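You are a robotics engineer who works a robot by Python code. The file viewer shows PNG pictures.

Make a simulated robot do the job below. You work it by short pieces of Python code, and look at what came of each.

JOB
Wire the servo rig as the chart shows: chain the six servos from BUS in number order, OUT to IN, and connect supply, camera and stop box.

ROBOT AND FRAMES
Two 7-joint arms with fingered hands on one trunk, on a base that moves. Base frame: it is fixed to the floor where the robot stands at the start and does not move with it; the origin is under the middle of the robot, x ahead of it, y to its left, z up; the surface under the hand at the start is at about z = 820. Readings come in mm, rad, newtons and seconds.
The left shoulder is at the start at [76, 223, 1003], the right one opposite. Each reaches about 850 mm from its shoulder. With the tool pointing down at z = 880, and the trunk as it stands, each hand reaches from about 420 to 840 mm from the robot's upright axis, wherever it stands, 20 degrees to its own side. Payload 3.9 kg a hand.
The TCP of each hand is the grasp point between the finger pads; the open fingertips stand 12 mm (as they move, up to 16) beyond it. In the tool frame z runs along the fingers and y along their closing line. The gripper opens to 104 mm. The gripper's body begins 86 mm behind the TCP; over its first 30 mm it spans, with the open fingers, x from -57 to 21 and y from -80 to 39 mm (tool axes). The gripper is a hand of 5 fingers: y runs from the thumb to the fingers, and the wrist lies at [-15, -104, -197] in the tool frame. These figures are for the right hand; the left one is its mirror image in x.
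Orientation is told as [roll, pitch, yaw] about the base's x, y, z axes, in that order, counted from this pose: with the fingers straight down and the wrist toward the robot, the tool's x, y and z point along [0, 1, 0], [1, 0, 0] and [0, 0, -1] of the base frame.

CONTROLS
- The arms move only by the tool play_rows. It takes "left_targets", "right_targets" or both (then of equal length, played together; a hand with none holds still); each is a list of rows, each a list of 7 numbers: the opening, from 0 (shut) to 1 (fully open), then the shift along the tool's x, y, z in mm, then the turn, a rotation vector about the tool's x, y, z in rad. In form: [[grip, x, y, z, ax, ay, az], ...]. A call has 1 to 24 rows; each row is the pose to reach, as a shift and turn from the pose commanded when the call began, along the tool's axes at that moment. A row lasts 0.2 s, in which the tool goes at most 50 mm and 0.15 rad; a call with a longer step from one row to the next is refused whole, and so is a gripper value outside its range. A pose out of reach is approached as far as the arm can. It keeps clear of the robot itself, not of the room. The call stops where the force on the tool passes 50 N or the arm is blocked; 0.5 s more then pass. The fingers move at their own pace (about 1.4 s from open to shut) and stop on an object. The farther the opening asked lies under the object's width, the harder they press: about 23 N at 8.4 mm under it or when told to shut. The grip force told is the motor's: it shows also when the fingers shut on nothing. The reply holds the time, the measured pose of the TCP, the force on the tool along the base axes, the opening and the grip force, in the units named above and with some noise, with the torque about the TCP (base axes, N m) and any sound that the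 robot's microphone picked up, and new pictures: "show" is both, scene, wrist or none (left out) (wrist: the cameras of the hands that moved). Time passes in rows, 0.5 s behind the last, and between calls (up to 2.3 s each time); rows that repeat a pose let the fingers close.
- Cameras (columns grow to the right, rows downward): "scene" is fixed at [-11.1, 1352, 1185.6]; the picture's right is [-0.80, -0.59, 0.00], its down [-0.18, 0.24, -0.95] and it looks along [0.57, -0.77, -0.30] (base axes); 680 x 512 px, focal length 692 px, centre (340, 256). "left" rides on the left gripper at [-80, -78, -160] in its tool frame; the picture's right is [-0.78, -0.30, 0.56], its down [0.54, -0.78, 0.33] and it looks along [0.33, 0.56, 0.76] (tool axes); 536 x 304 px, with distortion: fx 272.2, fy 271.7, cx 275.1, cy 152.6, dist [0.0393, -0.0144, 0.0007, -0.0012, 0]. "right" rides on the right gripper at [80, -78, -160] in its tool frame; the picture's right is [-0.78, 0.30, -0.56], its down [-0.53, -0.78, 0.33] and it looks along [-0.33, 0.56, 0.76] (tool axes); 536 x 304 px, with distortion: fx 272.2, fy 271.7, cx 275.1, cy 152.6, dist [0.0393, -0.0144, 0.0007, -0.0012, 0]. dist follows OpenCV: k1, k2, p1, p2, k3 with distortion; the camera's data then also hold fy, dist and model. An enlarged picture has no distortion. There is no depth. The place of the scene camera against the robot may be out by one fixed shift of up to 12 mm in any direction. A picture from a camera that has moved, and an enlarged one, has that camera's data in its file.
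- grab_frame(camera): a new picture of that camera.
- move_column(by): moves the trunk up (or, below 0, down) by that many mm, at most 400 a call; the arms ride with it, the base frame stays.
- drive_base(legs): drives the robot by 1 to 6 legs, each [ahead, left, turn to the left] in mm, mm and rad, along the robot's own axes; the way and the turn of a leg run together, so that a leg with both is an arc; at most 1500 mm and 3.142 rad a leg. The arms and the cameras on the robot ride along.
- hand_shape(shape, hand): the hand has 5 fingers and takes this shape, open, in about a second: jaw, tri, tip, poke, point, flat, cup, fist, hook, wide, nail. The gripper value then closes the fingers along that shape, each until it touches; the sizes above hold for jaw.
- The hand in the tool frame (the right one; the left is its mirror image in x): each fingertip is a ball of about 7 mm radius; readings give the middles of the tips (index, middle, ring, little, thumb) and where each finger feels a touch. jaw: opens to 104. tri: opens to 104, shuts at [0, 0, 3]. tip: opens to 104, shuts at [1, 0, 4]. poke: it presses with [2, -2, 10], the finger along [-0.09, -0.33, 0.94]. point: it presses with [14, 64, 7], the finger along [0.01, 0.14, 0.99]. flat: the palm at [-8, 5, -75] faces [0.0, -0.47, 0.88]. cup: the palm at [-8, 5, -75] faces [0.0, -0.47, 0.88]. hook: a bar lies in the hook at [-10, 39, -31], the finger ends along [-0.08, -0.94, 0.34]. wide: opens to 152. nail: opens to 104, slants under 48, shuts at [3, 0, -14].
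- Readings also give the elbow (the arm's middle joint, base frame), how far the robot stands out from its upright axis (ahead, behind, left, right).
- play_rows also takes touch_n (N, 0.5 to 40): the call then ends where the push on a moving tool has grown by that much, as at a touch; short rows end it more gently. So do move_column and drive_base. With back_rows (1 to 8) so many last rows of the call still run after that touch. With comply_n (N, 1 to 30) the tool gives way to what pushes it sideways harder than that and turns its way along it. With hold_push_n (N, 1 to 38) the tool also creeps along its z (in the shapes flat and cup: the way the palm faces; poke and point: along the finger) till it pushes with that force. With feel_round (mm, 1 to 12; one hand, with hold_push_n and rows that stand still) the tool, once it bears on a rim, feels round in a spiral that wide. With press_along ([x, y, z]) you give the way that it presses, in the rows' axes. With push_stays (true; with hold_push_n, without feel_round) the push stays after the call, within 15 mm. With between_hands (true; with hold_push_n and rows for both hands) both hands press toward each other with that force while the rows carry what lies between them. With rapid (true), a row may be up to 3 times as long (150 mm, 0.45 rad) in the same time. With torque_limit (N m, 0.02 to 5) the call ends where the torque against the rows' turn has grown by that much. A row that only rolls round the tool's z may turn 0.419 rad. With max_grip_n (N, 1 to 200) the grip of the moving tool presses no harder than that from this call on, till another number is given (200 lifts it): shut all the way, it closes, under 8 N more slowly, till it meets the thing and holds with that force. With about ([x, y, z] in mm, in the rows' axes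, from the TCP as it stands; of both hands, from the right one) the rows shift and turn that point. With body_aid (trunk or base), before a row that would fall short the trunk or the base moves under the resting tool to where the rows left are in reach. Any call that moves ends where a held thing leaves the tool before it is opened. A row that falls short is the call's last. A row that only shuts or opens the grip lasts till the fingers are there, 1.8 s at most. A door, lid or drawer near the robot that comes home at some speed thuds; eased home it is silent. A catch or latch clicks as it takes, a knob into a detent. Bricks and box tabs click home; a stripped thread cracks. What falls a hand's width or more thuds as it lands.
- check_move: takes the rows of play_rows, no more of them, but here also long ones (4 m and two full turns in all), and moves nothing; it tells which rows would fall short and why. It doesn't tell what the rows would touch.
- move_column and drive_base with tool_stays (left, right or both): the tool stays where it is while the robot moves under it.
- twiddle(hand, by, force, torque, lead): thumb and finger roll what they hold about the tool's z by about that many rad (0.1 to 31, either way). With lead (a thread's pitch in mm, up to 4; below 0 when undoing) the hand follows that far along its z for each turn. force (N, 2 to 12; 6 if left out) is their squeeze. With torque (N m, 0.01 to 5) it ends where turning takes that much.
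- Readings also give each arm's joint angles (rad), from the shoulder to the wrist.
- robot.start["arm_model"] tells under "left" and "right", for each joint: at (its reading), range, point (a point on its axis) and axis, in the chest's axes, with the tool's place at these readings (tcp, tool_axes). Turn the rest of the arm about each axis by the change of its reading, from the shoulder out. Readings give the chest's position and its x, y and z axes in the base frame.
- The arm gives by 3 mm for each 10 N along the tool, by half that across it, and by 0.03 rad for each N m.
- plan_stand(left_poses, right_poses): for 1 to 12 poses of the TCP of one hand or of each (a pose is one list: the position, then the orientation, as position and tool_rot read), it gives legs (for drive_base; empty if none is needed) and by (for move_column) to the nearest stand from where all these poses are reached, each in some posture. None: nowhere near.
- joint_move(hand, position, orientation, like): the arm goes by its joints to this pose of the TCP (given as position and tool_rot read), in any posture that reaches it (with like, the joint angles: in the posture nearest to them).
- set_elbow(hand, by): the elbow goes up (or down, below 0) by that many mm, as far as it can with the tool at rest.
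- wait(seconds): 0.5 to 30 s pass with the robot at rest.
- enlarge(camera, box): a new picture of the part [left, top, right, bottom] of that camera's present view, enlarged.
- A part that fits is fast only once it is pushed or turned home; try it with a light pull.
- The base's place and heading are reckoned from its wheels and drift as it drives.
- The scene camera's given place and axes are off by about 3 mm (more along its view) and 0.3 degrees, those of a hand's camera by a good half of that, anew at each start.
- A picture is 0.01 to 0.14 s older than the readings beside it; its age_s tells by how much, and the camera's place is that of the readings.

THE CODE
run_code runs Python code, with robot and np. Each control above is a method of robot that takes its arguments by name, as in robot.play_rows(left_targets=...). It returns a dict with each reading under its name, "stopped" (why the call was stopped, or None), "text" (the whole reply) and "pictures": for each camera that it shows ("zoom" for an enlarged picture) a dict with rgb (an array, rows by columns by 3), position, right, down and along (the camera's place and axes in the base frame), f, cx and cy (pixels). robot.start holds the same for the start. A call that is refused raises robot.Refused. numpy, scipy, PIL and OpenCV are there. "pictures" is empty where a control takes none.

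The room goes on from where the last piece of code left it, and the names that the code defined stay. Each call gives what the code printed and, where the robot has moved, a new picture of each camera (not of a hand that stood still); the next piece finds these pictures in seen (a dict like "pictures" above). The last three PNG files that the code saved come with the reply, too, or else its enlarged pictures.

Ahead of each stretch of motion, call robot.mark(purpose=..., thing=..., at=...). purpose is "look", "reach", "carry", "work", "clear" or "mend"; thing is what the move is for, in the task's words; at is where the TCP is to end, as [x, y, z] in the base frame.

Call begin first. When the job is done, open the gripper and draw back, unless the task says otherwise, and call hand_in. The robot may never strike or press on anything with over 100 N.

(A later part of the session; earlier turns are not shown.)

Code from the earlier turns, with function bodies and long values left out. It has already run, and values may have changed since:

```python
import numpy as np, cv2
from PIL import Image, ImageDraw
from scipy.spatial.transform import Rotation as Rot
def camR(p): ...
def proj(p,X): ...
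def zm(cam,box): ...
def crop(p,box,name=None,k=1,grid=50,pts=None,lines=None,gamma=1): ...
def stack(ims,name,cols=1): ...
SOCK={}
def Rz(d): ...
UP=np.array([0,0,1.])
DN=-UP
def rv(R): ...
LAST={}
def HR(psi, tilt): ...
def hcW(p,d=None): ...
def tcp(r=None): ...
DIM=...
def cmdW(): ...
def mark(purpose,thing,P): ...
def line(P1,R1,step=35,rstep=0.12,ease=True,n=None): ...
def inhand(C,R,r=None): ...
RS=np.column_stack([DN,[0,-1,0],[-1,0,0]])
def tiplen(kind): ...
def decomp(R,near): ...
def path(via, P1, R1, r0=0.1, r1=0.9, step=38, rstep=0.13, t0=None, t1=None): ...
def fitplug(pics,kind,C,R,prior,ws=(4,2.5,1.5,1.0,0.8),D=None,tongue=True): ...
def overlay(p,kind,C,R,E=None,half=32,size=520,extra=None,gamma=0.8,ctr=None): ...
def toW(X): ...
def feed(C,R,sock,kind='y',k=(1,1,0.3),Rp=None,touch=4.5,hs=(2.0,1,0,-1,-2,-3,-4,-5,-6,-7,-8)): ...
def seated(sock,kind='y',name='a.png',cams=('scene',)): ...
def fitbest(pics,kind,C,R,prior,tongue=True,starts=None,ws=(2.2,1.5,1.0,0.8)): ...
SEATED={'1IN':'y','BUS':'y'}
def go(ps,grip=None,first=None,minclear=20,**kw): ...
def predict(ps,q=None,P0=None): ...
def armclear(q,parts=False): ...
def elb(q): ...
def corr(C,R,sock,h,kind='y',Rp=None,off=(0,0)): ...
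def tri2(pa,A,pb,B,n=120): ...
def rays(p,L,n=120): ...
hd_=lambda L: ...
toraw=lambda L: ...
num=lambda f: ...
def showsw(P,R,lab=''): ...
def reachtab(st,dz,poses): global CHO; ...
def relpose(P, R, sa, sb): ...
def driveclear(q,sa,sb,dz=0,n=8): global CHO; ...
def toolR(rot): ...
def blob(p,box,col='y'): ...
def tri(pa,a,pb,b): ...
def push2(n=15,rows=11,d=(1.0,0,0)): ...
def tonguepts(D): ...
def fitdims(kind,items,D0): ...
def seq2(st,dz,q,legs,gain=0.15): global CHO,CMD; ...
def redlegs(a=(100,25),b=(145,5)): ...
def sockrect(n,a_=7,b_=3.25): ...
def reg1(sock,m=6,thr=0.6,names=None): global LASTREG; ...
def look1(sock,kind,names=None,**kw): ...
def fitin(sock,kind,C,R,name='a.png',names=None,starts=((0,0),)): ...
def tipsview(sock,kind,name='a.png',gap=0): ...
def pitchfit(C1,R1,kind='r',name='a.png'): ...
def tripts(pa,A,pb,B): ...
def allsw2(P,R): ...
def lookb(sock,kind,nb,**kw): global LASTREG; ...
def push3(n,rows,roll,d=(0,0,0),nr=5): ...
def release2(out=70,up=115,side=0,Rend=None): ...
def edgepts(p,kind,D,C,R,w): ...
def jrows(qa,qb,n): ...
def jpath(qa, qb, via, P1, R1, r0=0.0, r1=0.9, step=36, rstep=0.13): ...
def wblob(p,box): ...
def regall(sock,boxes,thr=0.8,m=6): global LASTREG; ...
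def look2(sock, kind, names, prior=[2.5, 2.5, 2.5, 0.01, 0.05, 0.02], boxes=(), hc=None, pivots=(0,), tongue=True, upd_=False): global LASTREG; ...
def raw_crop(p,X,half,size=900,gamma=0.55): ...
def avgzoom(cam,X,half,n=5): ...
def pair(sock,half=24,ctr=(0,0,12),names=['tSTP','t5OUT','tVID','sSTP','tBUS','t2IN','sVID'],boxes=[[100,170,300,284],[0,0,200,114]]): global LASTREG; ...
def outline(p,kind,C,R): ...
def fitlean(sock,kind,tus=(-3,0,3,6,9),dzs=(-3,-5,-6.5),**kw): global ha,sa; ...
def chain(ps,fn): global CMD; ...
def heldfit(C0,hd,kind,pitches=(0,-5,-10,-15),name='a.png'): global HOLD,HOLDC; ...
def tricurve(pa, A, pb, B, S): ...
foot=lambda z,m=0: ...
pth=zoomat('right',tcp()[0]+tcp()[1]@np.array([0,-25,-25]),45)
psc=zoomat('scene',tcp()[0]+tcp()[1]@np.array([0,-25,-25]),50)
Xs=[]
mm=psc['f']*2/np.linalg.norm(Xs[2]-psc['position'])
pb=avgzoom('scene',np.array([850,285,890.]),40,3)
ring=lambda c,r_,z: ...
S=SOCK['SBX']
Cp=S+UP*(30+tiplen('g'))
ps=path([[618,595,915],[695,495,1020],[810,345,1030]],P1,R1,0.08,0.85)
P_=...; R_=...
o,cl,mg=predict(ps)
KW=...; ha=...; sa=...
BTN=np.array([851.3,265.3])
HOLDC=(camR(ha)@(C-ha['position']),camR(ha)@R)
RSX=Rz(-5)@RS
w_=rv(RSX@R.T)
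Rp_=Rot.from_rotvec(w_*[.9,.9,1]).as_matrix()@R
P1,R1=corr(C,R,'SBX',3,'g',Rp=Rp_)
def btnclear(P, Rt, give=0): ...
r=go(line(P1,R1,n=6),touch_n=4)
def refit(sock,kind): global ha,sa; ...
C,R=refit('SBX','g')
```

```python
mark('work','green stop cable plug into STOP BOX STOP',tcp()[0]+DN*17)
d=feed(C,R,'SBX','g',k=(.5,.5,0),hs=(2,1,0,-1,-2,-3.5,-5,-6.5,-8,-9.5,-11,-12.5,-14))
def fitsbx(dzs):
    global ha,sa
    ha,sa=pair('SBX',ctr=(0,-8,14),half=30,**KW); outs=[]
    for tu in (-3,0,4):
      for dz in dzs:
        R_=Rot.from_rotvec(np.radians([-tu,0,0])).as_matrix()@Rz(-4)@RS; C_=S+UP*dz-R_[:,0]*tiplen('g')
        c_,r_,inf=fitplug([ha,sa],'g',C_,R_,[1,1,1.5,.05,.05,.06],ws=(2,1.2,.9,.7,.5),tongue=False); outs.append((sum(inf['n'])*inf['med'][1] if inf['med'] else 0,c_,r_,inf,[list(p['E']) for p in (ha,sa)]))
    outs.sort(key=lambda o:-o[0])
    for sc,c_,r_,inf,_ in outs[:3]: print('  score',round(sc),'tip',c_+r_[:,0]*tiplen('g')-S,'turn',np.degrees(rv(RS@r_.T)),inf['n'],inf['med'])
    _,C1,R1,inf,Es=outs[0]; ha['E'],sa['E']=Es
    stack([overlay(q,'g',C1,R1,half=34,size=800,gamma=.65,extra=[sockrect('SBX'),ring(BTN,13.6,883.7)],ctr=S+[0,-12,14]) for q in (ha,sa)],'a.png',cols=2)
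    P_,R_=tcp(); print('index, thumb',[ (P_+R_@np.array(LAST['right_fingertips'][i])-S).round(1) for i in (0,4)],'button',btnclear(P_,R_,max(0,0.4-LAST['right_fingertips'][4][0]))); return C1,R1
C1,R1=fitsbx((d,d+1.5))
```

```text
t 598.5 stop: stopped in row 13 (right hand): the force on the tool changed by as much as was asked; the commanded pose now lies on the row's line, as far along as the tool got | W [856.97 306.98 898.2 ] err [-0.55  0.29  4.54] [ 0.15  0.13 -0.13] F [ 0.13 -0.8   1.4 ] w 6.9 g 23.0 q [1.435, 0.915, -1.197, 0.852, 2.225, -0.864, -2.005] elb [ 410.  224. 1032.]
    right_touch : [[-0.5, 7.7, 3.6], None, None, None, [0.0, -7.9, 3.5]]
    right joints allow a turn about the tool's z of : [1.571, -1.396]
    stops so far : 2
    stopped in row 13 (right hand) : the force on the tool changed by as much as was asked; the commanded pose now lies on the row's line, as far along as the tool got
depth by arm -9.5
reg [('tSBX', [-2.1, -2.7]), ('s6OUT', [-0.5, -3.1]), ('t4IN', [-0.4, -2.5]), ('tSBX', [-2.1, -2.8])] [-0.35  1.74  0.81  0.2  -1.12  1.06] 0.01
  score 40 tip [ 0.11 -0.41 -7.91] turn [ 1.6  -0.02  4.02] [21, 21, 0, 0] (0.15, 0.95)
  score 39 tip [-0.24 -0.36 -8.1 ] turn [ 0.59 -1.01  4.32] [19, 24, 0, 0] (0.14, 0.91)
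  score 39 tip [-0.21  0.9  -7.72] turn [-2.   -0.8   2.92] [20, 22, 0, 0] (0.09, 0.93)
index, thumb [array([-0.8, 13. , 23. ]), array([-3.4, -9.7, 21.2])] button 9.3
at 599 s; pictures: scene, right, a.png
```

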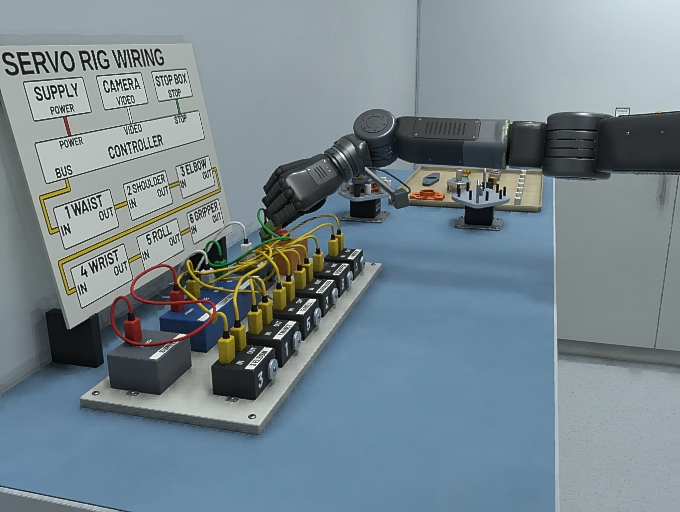

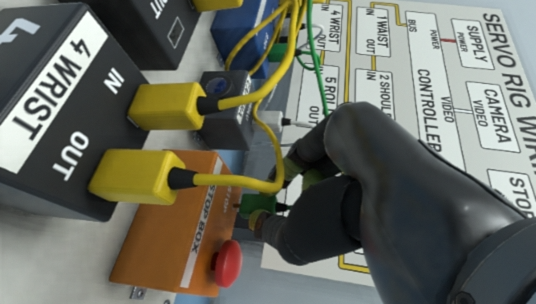

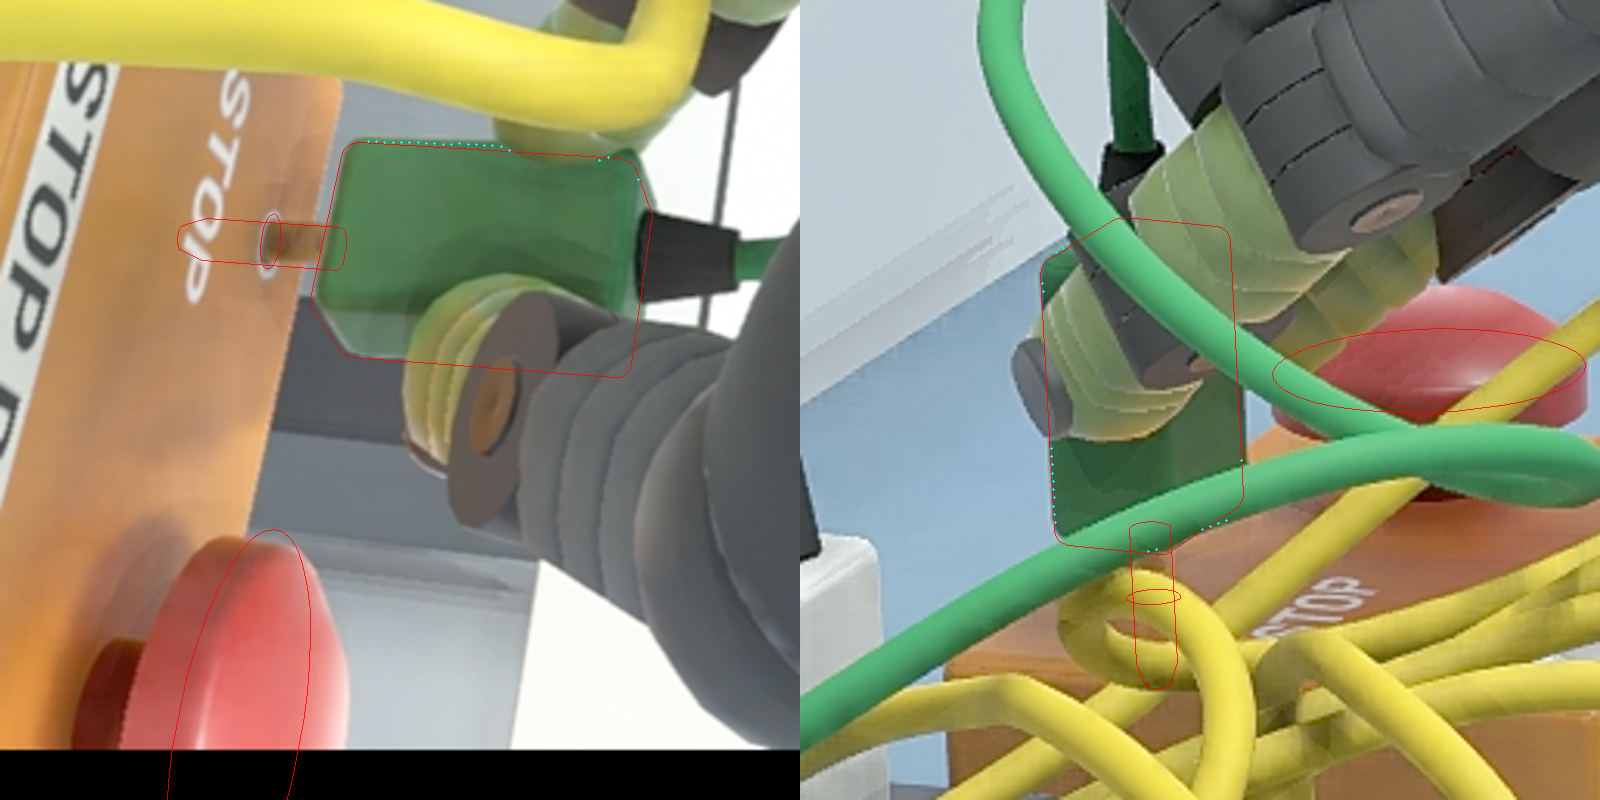

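```python
r=push3(11,7,5,(0.5,-1.6,0),nr=4)
C1,R1=fitsbx((-10,-11.5))
```

```text
t 600.5 stop: None | W [858.09 305.39 895.1 ] err [ 0.57  0.08 -3.15] [-0.21 -0.37  0.38] F [-1.95 -0.67  8.8 ] w 7.0 g 23.6 q [1.391, 0.93, -1.168, 0.883, 2.255, -0.798, -1.974] elb [ 401.  224. 1026.]
    right_mean force : [-1.24, -1.55, 8.23]
    right_touch : [[0.5, 7.7, 4.1], None, None, None, [-0.5, -8.3, 3.1]]
    right joints allow a turn about the tool's z of : [1.396, -1.047]
    stops so far : 2
[0.6, 10.3, 4.0] [-2.4, -13.8, 2.2]
reg [('s6OUT', [-2.8, -2.7]), ('t4IN', [-2.5, -1.9])] [ 1.28  0.88  1.26  0.03 -0.25  0.11] 0.01
  score 21 tip [-0.72  0.53 -9.43] turn [-4.07 -1.87  4.54] [3, 18, 0, 0] (0.06, 1.0)
  score 19 tip [ 0.27 -0.19 -9.15] turn [-0.48  1.09  4.36] [3, 18, 0, 0] (0.07, 0.9)
  score 18 tip [-0.23 -0.12 -9.18] turn [3.12 1.41 4.58] [2, 18, 0, 0] (0.03, 0.9)
index, thumb [array([ 0.9, 11.3, 20.5]), array([ -3.1, -12.7,  19.2])] button 6.0
at 600 s; pictures: scene, right, a.png
```

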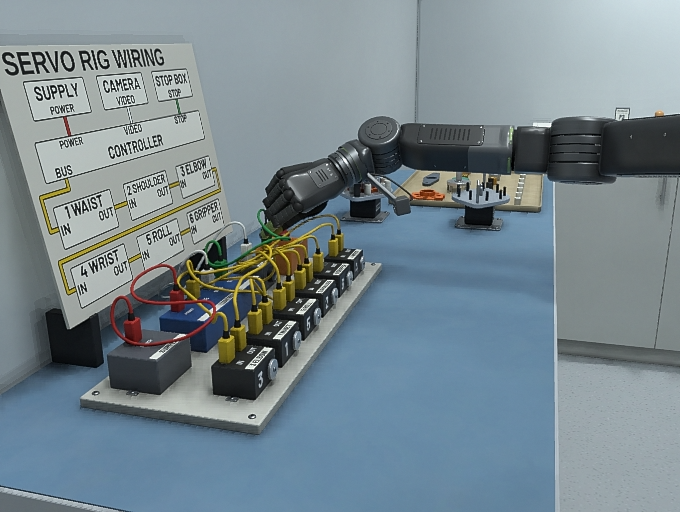

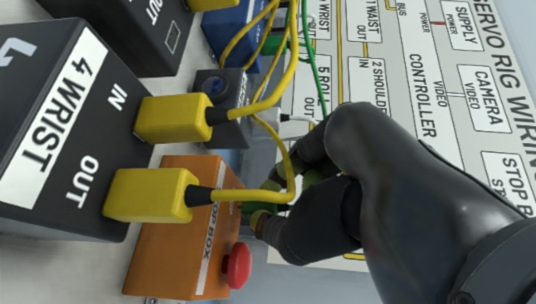

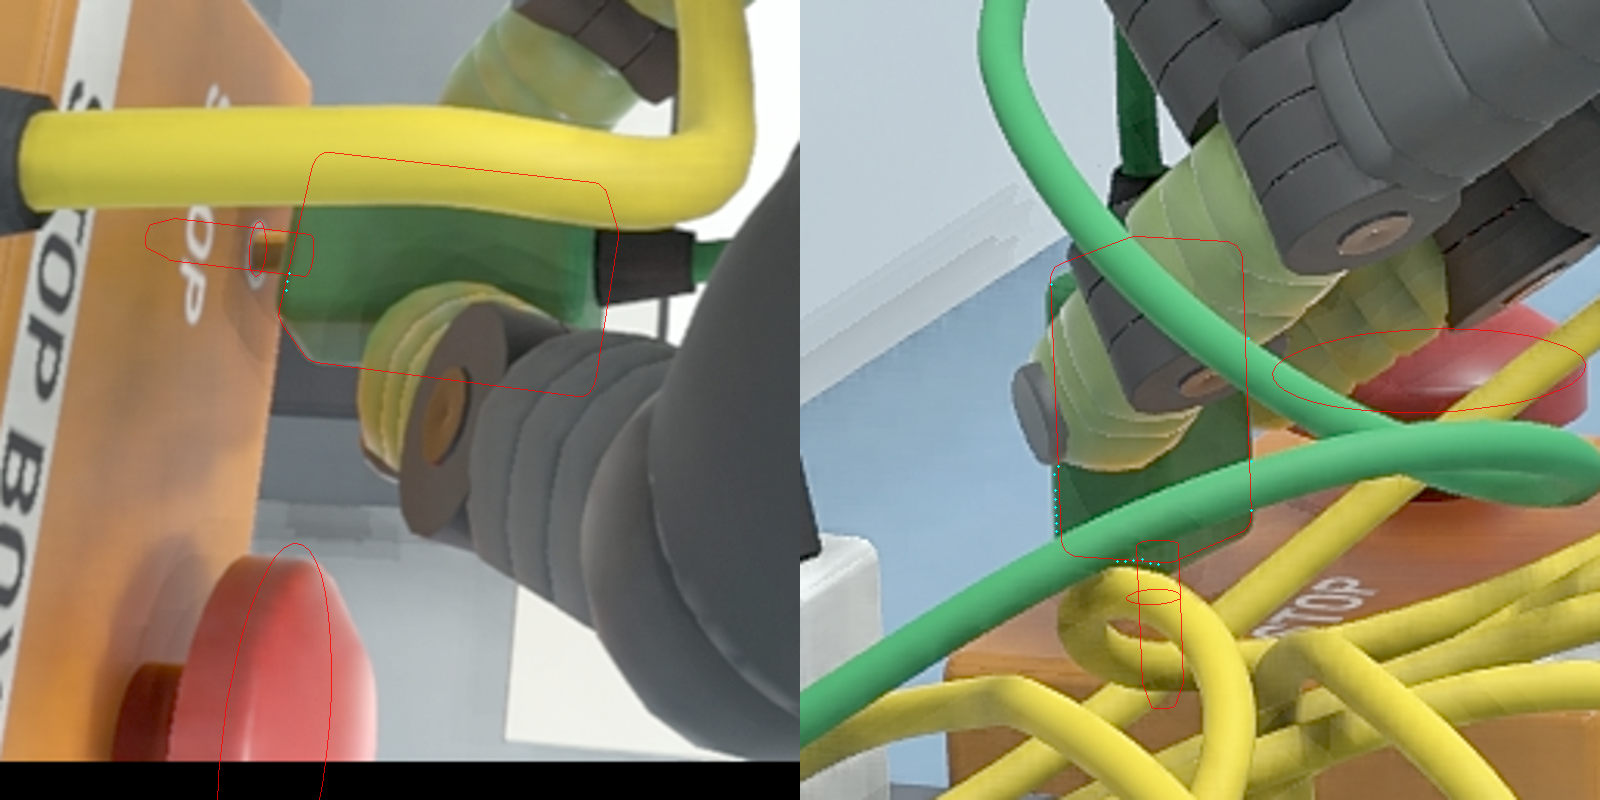

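```python
r=push3(18,8,2,(0.3,-0.3,0),nr=3)
ha,sa=pair('SBX',ctr=(0,-8,14),half=30,**KW); Cs=S+UP*DIM['g'][0]/2
stack([overlay(q,'g',Cs,Rz(-4)@RS,half=34,size=800,gamma=.65,extra=[sockrect('SBX'),ring(BTN,13.6,883.7)],ctr=S+[0,-12,14]) for q in (ha,sa)],'a.png',cols=2)
```

```text
t 602.3 stop: None | W [856.02 304.98 887.  ] err [-2.39 -0.08 -8.12] [ 0.44 -0.4  -0.35] F [-5.75 -1.72 16.6 ] w 7.0 g 23.1 q [1.349, 0.929, -1.14, 0.885, 2.279, -0.763, -1.983] elb [ 398.  223. 1018.]
    right_mean force : [-3.1, -2.99, 14.04]
    right_touch : [[-0.2, 8.6, 3.5], None, None, None, [-5.4, -7.7, 2.2]]
    right joints allow a turn about the tool's z of : [1.396, -1.047]
    heard : snap
    stops so far : 2
[0.9, 12.1, 5.0] [-5.5, -11.4, 2.1]
reg [('s6OUT', [-1.8, -3.9]), ('t4IN', [-1.5, -2.7])] [-0.23  1.36  1.48 -0.01 -0.05  0.74] 0.02
at 602 s; pictures: scene, right, a.png
```

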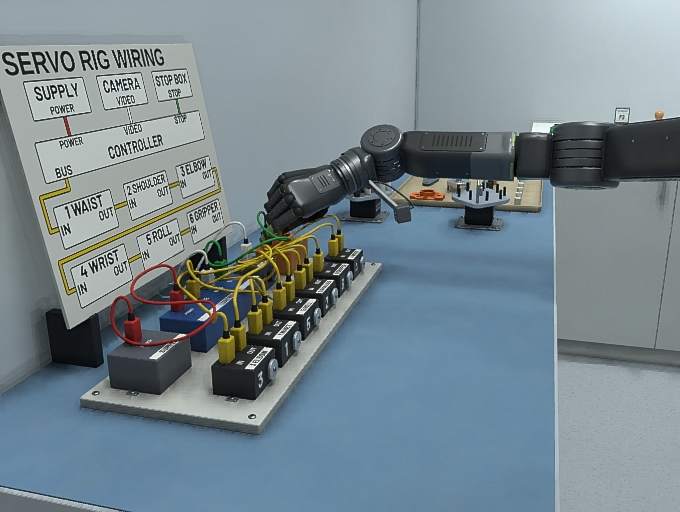

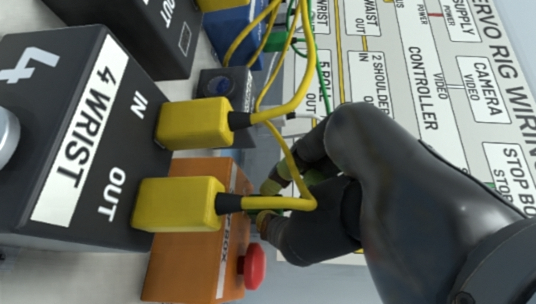

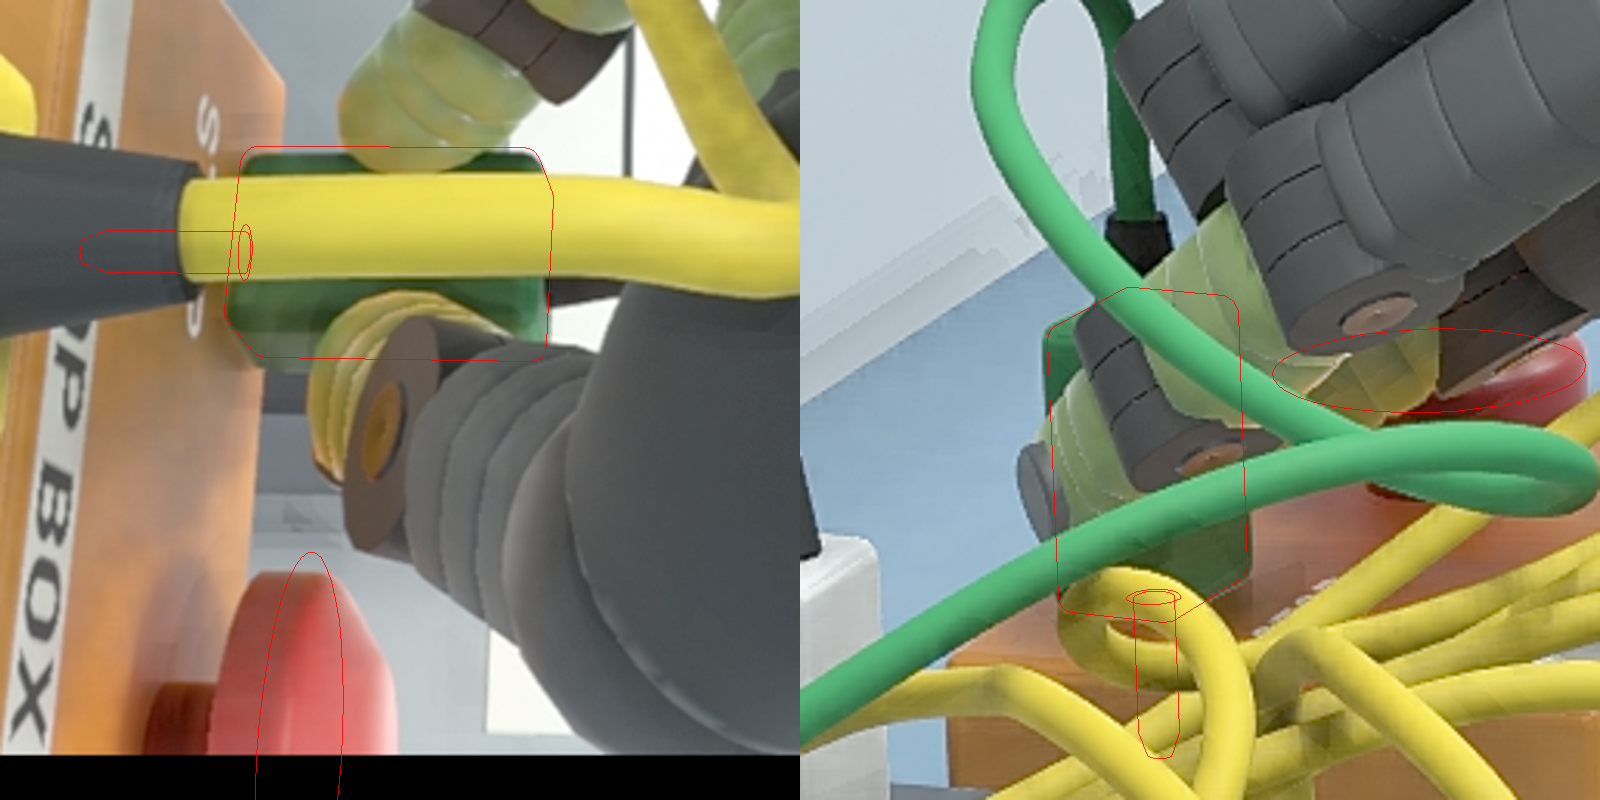

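```python
SEATED['SBX']='g'
rl=release2(80,125,12); Pc,Rc=cmdW()
rl=[(Pc+np.array([-1.2,0.8,6.0]),Rc)]+[(P_+np.array([0,2.2,1.5]),R_) for P_,R_ in rl]
Pend=np.array([620,345,1075.]); Rend=HR(180,-35)
p2=chain(rl,lambda:path([[720,328,1055]],Pend,Rend,0,1))
gs=[0,0.16,0.17,0.18,0.2,0.22,0.28,0.38]+list(np.linspace(0.5,1.0,len(p2)))
print([btnclear(P_,R_) for P_,R_ in rl[:5]],len(rl),len(p2))
mark('clear','green stop cable plug in STOP BOX STOP',Pend)
r=go(rl+p2,grip=gs,minclear=5)
```

```text
[np.float64(4.1), np.float64(7.0), np.float64(10.5), np.float64(16.3), np.float64(33.4)] 8 6
rows 14 arm clearance 37 joint margin 0.59 lowest elbow 1021 end q [ 1.86  1.4  -1.22  1.74  2.05 -1.28 -1.29] [ 271.  142. 1099.]
t 606.3 stop: None | W [ 623.7   346.39 1066.8 ] err [ 3.7   1.39 -8.2 ] [-0.34  0.57 -0.17] F [-0.06  0.13 -0.4 ] w 104.1 g 0.0 q [1.843, 1.405, -1.22, 1.744, 2.046, -1.278, -1.283] elb [ 278.  141. 1097.]
    right joints allow a turn about the tool's z of : [3.491, -2.269]
    stops so far : 2
at 606 s; pictures: scene, right
```

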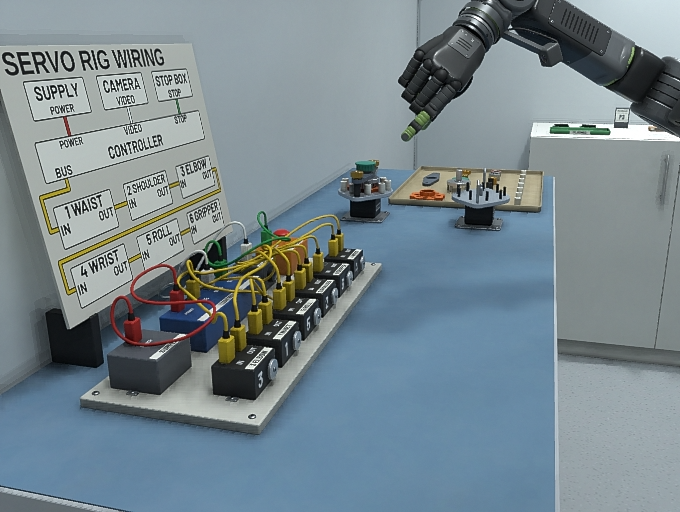

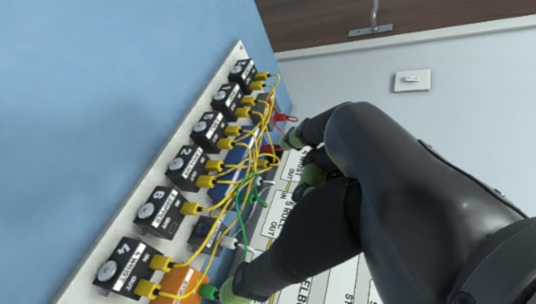

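```python
print(SEATED,len(SEATED)); ims=[]
for k in ['BUS','1IN','1OUT','2IN','2OUT','3IN','3OUT','4IN','4OUT','5IN','5OUT','6IN','SUP','PWR','VID','CAM','STP','SBX']:
    kind=SEATED.get(k,'r' if k in('SUP','PWR') else 'y'); g,im=seated(k,kind,name=None); im=im.resize((320,320)); ImageDraw.Draw(im).text((6,6),k,fill=(255,0,255)); ims.append(im)
stack(ims,'a.png',cols=6)
pw=avgzoom('scene',np.array([800,480,885.]),165,2); crop(pw,[0,0,680,512],'b.png',k=2.2,grid=0,gamma=.8)
hz=hcW(zm('right',[40,40,330,304])); I=crop(hz,[0,0,hz['rgb'].shape[1],hz['rgb'].shape[0]],k=2.6,grid=0,gamma=.75); I.rotate(90,expand=True).save('c.png')
```

```text
{'1IN': 'y', 'BUS': 'y', '1OUT': 'y', '2IN': 'y', '2OUT': 'y', '3IN': 'y', '4IN': 'y', '3OUT': 'y', '4OUT': 'y', '5IN': 'y', '5OUT': 'y', '6IN': 'y', 'SUP': 'r', 'PWR': 'r', 'VID': 'w', 'CAM': 'w', 'STP': 'g', 'SBX': 'g'} 18
BUS gap 0.42 [63, 0] (0.06, 0.87)
1IN gap 0.2 [61, 0] (0.04, 1.0)
1OUT gap 0.09 [54, 0] (0.08, 0.98)
2IN gap 0.36 [43, 0] (0.06, 0.88)
2OUT gap 0.37 [30, 0] (0.09, 0.9)
3IN gap 0.12 [63, 0] (0.07, 0.87)
3OUT gap 0.02 [64, 0] (0.05, 1.0)
4IN gap 0.13 [57, 0] (0.03, 0.98)
4OUT gap -0.04 [43, 0] (0.08, 1.0)
5IN gap 0.49 [53, 0] (0.08, 1.0)
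5OUT gap 0.0 [35, 0] (0.12, 0.89)
6IN gap 0.3 [67, 0] (0.06, 1.0)
SUP gap 0.11 [81, 0] (0.07, 0.94)
PWR gap 0.27 [72, 0] (0.05, 0.99)
VID gap 0.33 [92, 0] (0.14, 0.77)
CAM gap 0.54 [91, 0] (0.23, 0.6)
STP gap 0.39 [42, 0] (0.06, 0.88)
SBX gap 0.12 [44, 0] (0.12, 0.91)
at 606 s; pictures: a.png, b.png, c.png
```

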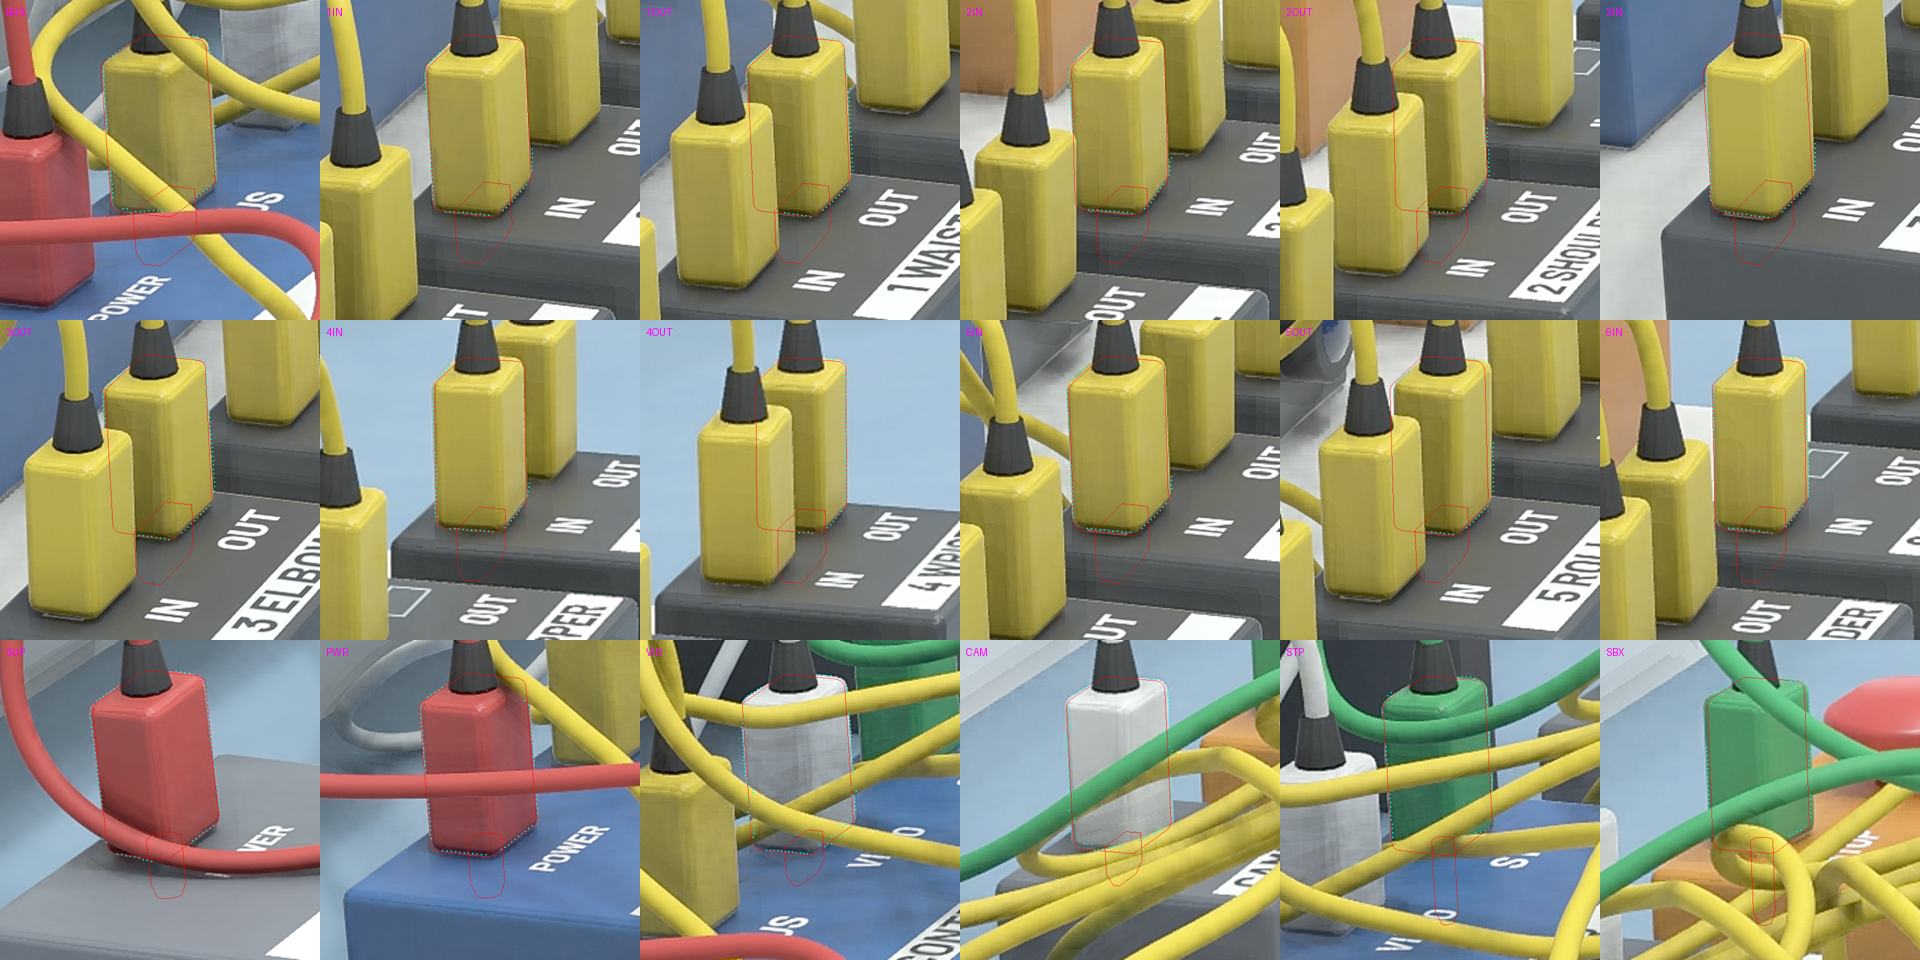

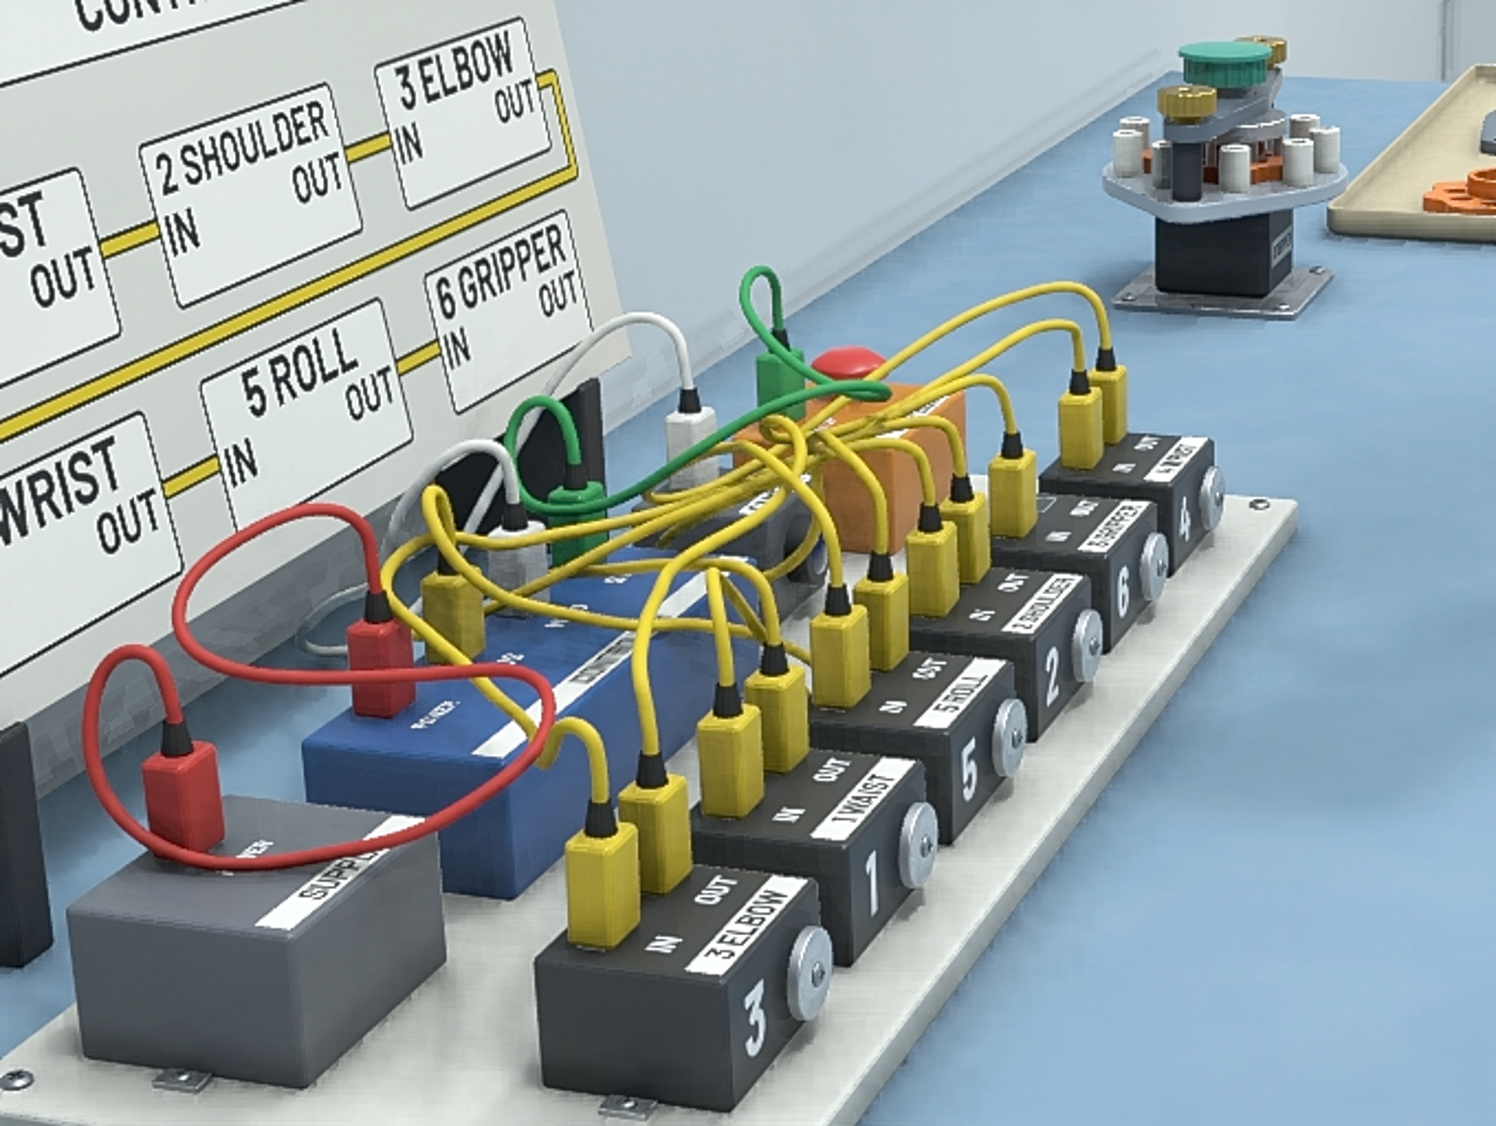

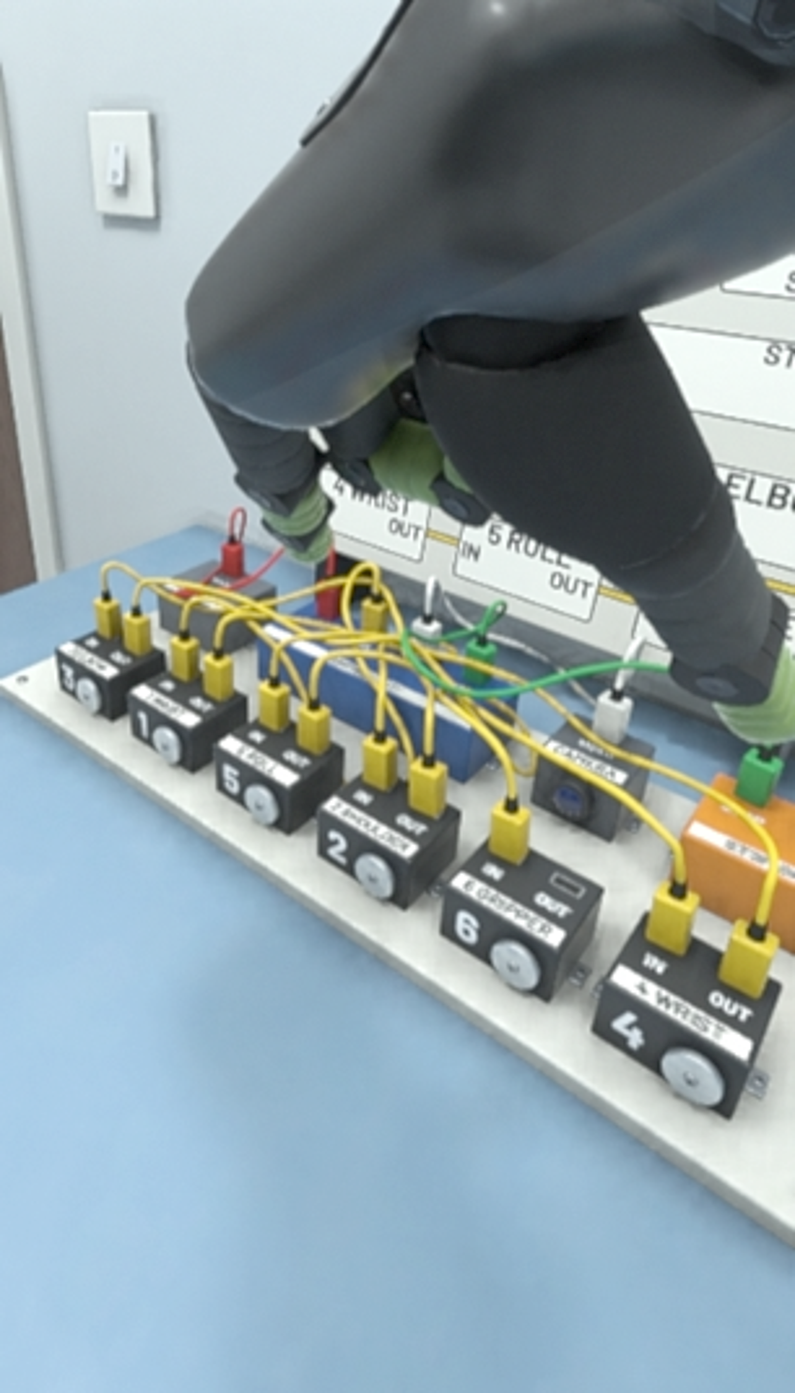

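```python
pb2=avgzoom('scene',np.array([850,285,890.]),40,3)
def redtop(p):
    a=p['rgb'].astype(int)[200:290,330:400]; m=(a[...,0]>150)&(a[...,0]-a[...,1]>60)&(abs(a[...,1]-a[...,2])<25); return np.where(m.sum(1)>8)[0].min()+200
print('button top row before/after',redtop(pb),redtop(pb2),'(3.8 px per mm)')
stack([crop(p,[240,180,480,360],k=3,grid=50,gamma=.8) for p in (pb,pb2)],'a.png',cols=2)
print(LAST['right_gripper_width'],LAST['left_gripper_width'],toW(LAST['left_position']).round())
```

```text
button top row before/after 233 233 (3.8 px per mm)
104.1 103.8 [ 276. 1160. 1126.]
at 606 s; pictures: a.png
```

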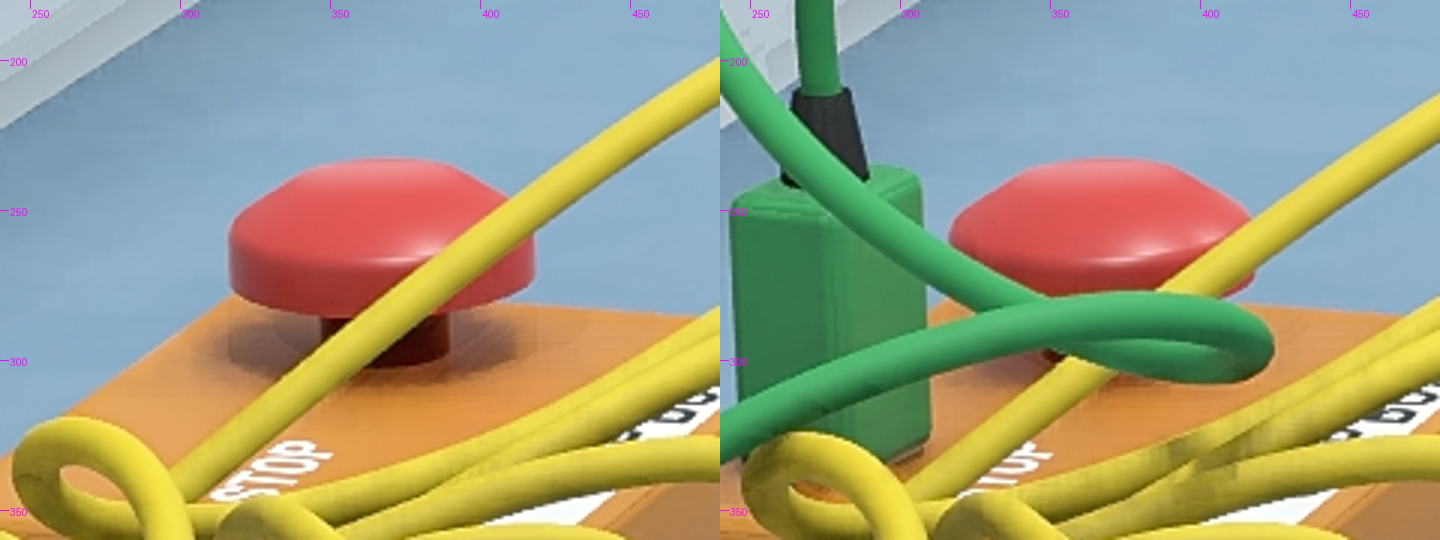

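Request:
hand_in()

```text
Handed in.
```

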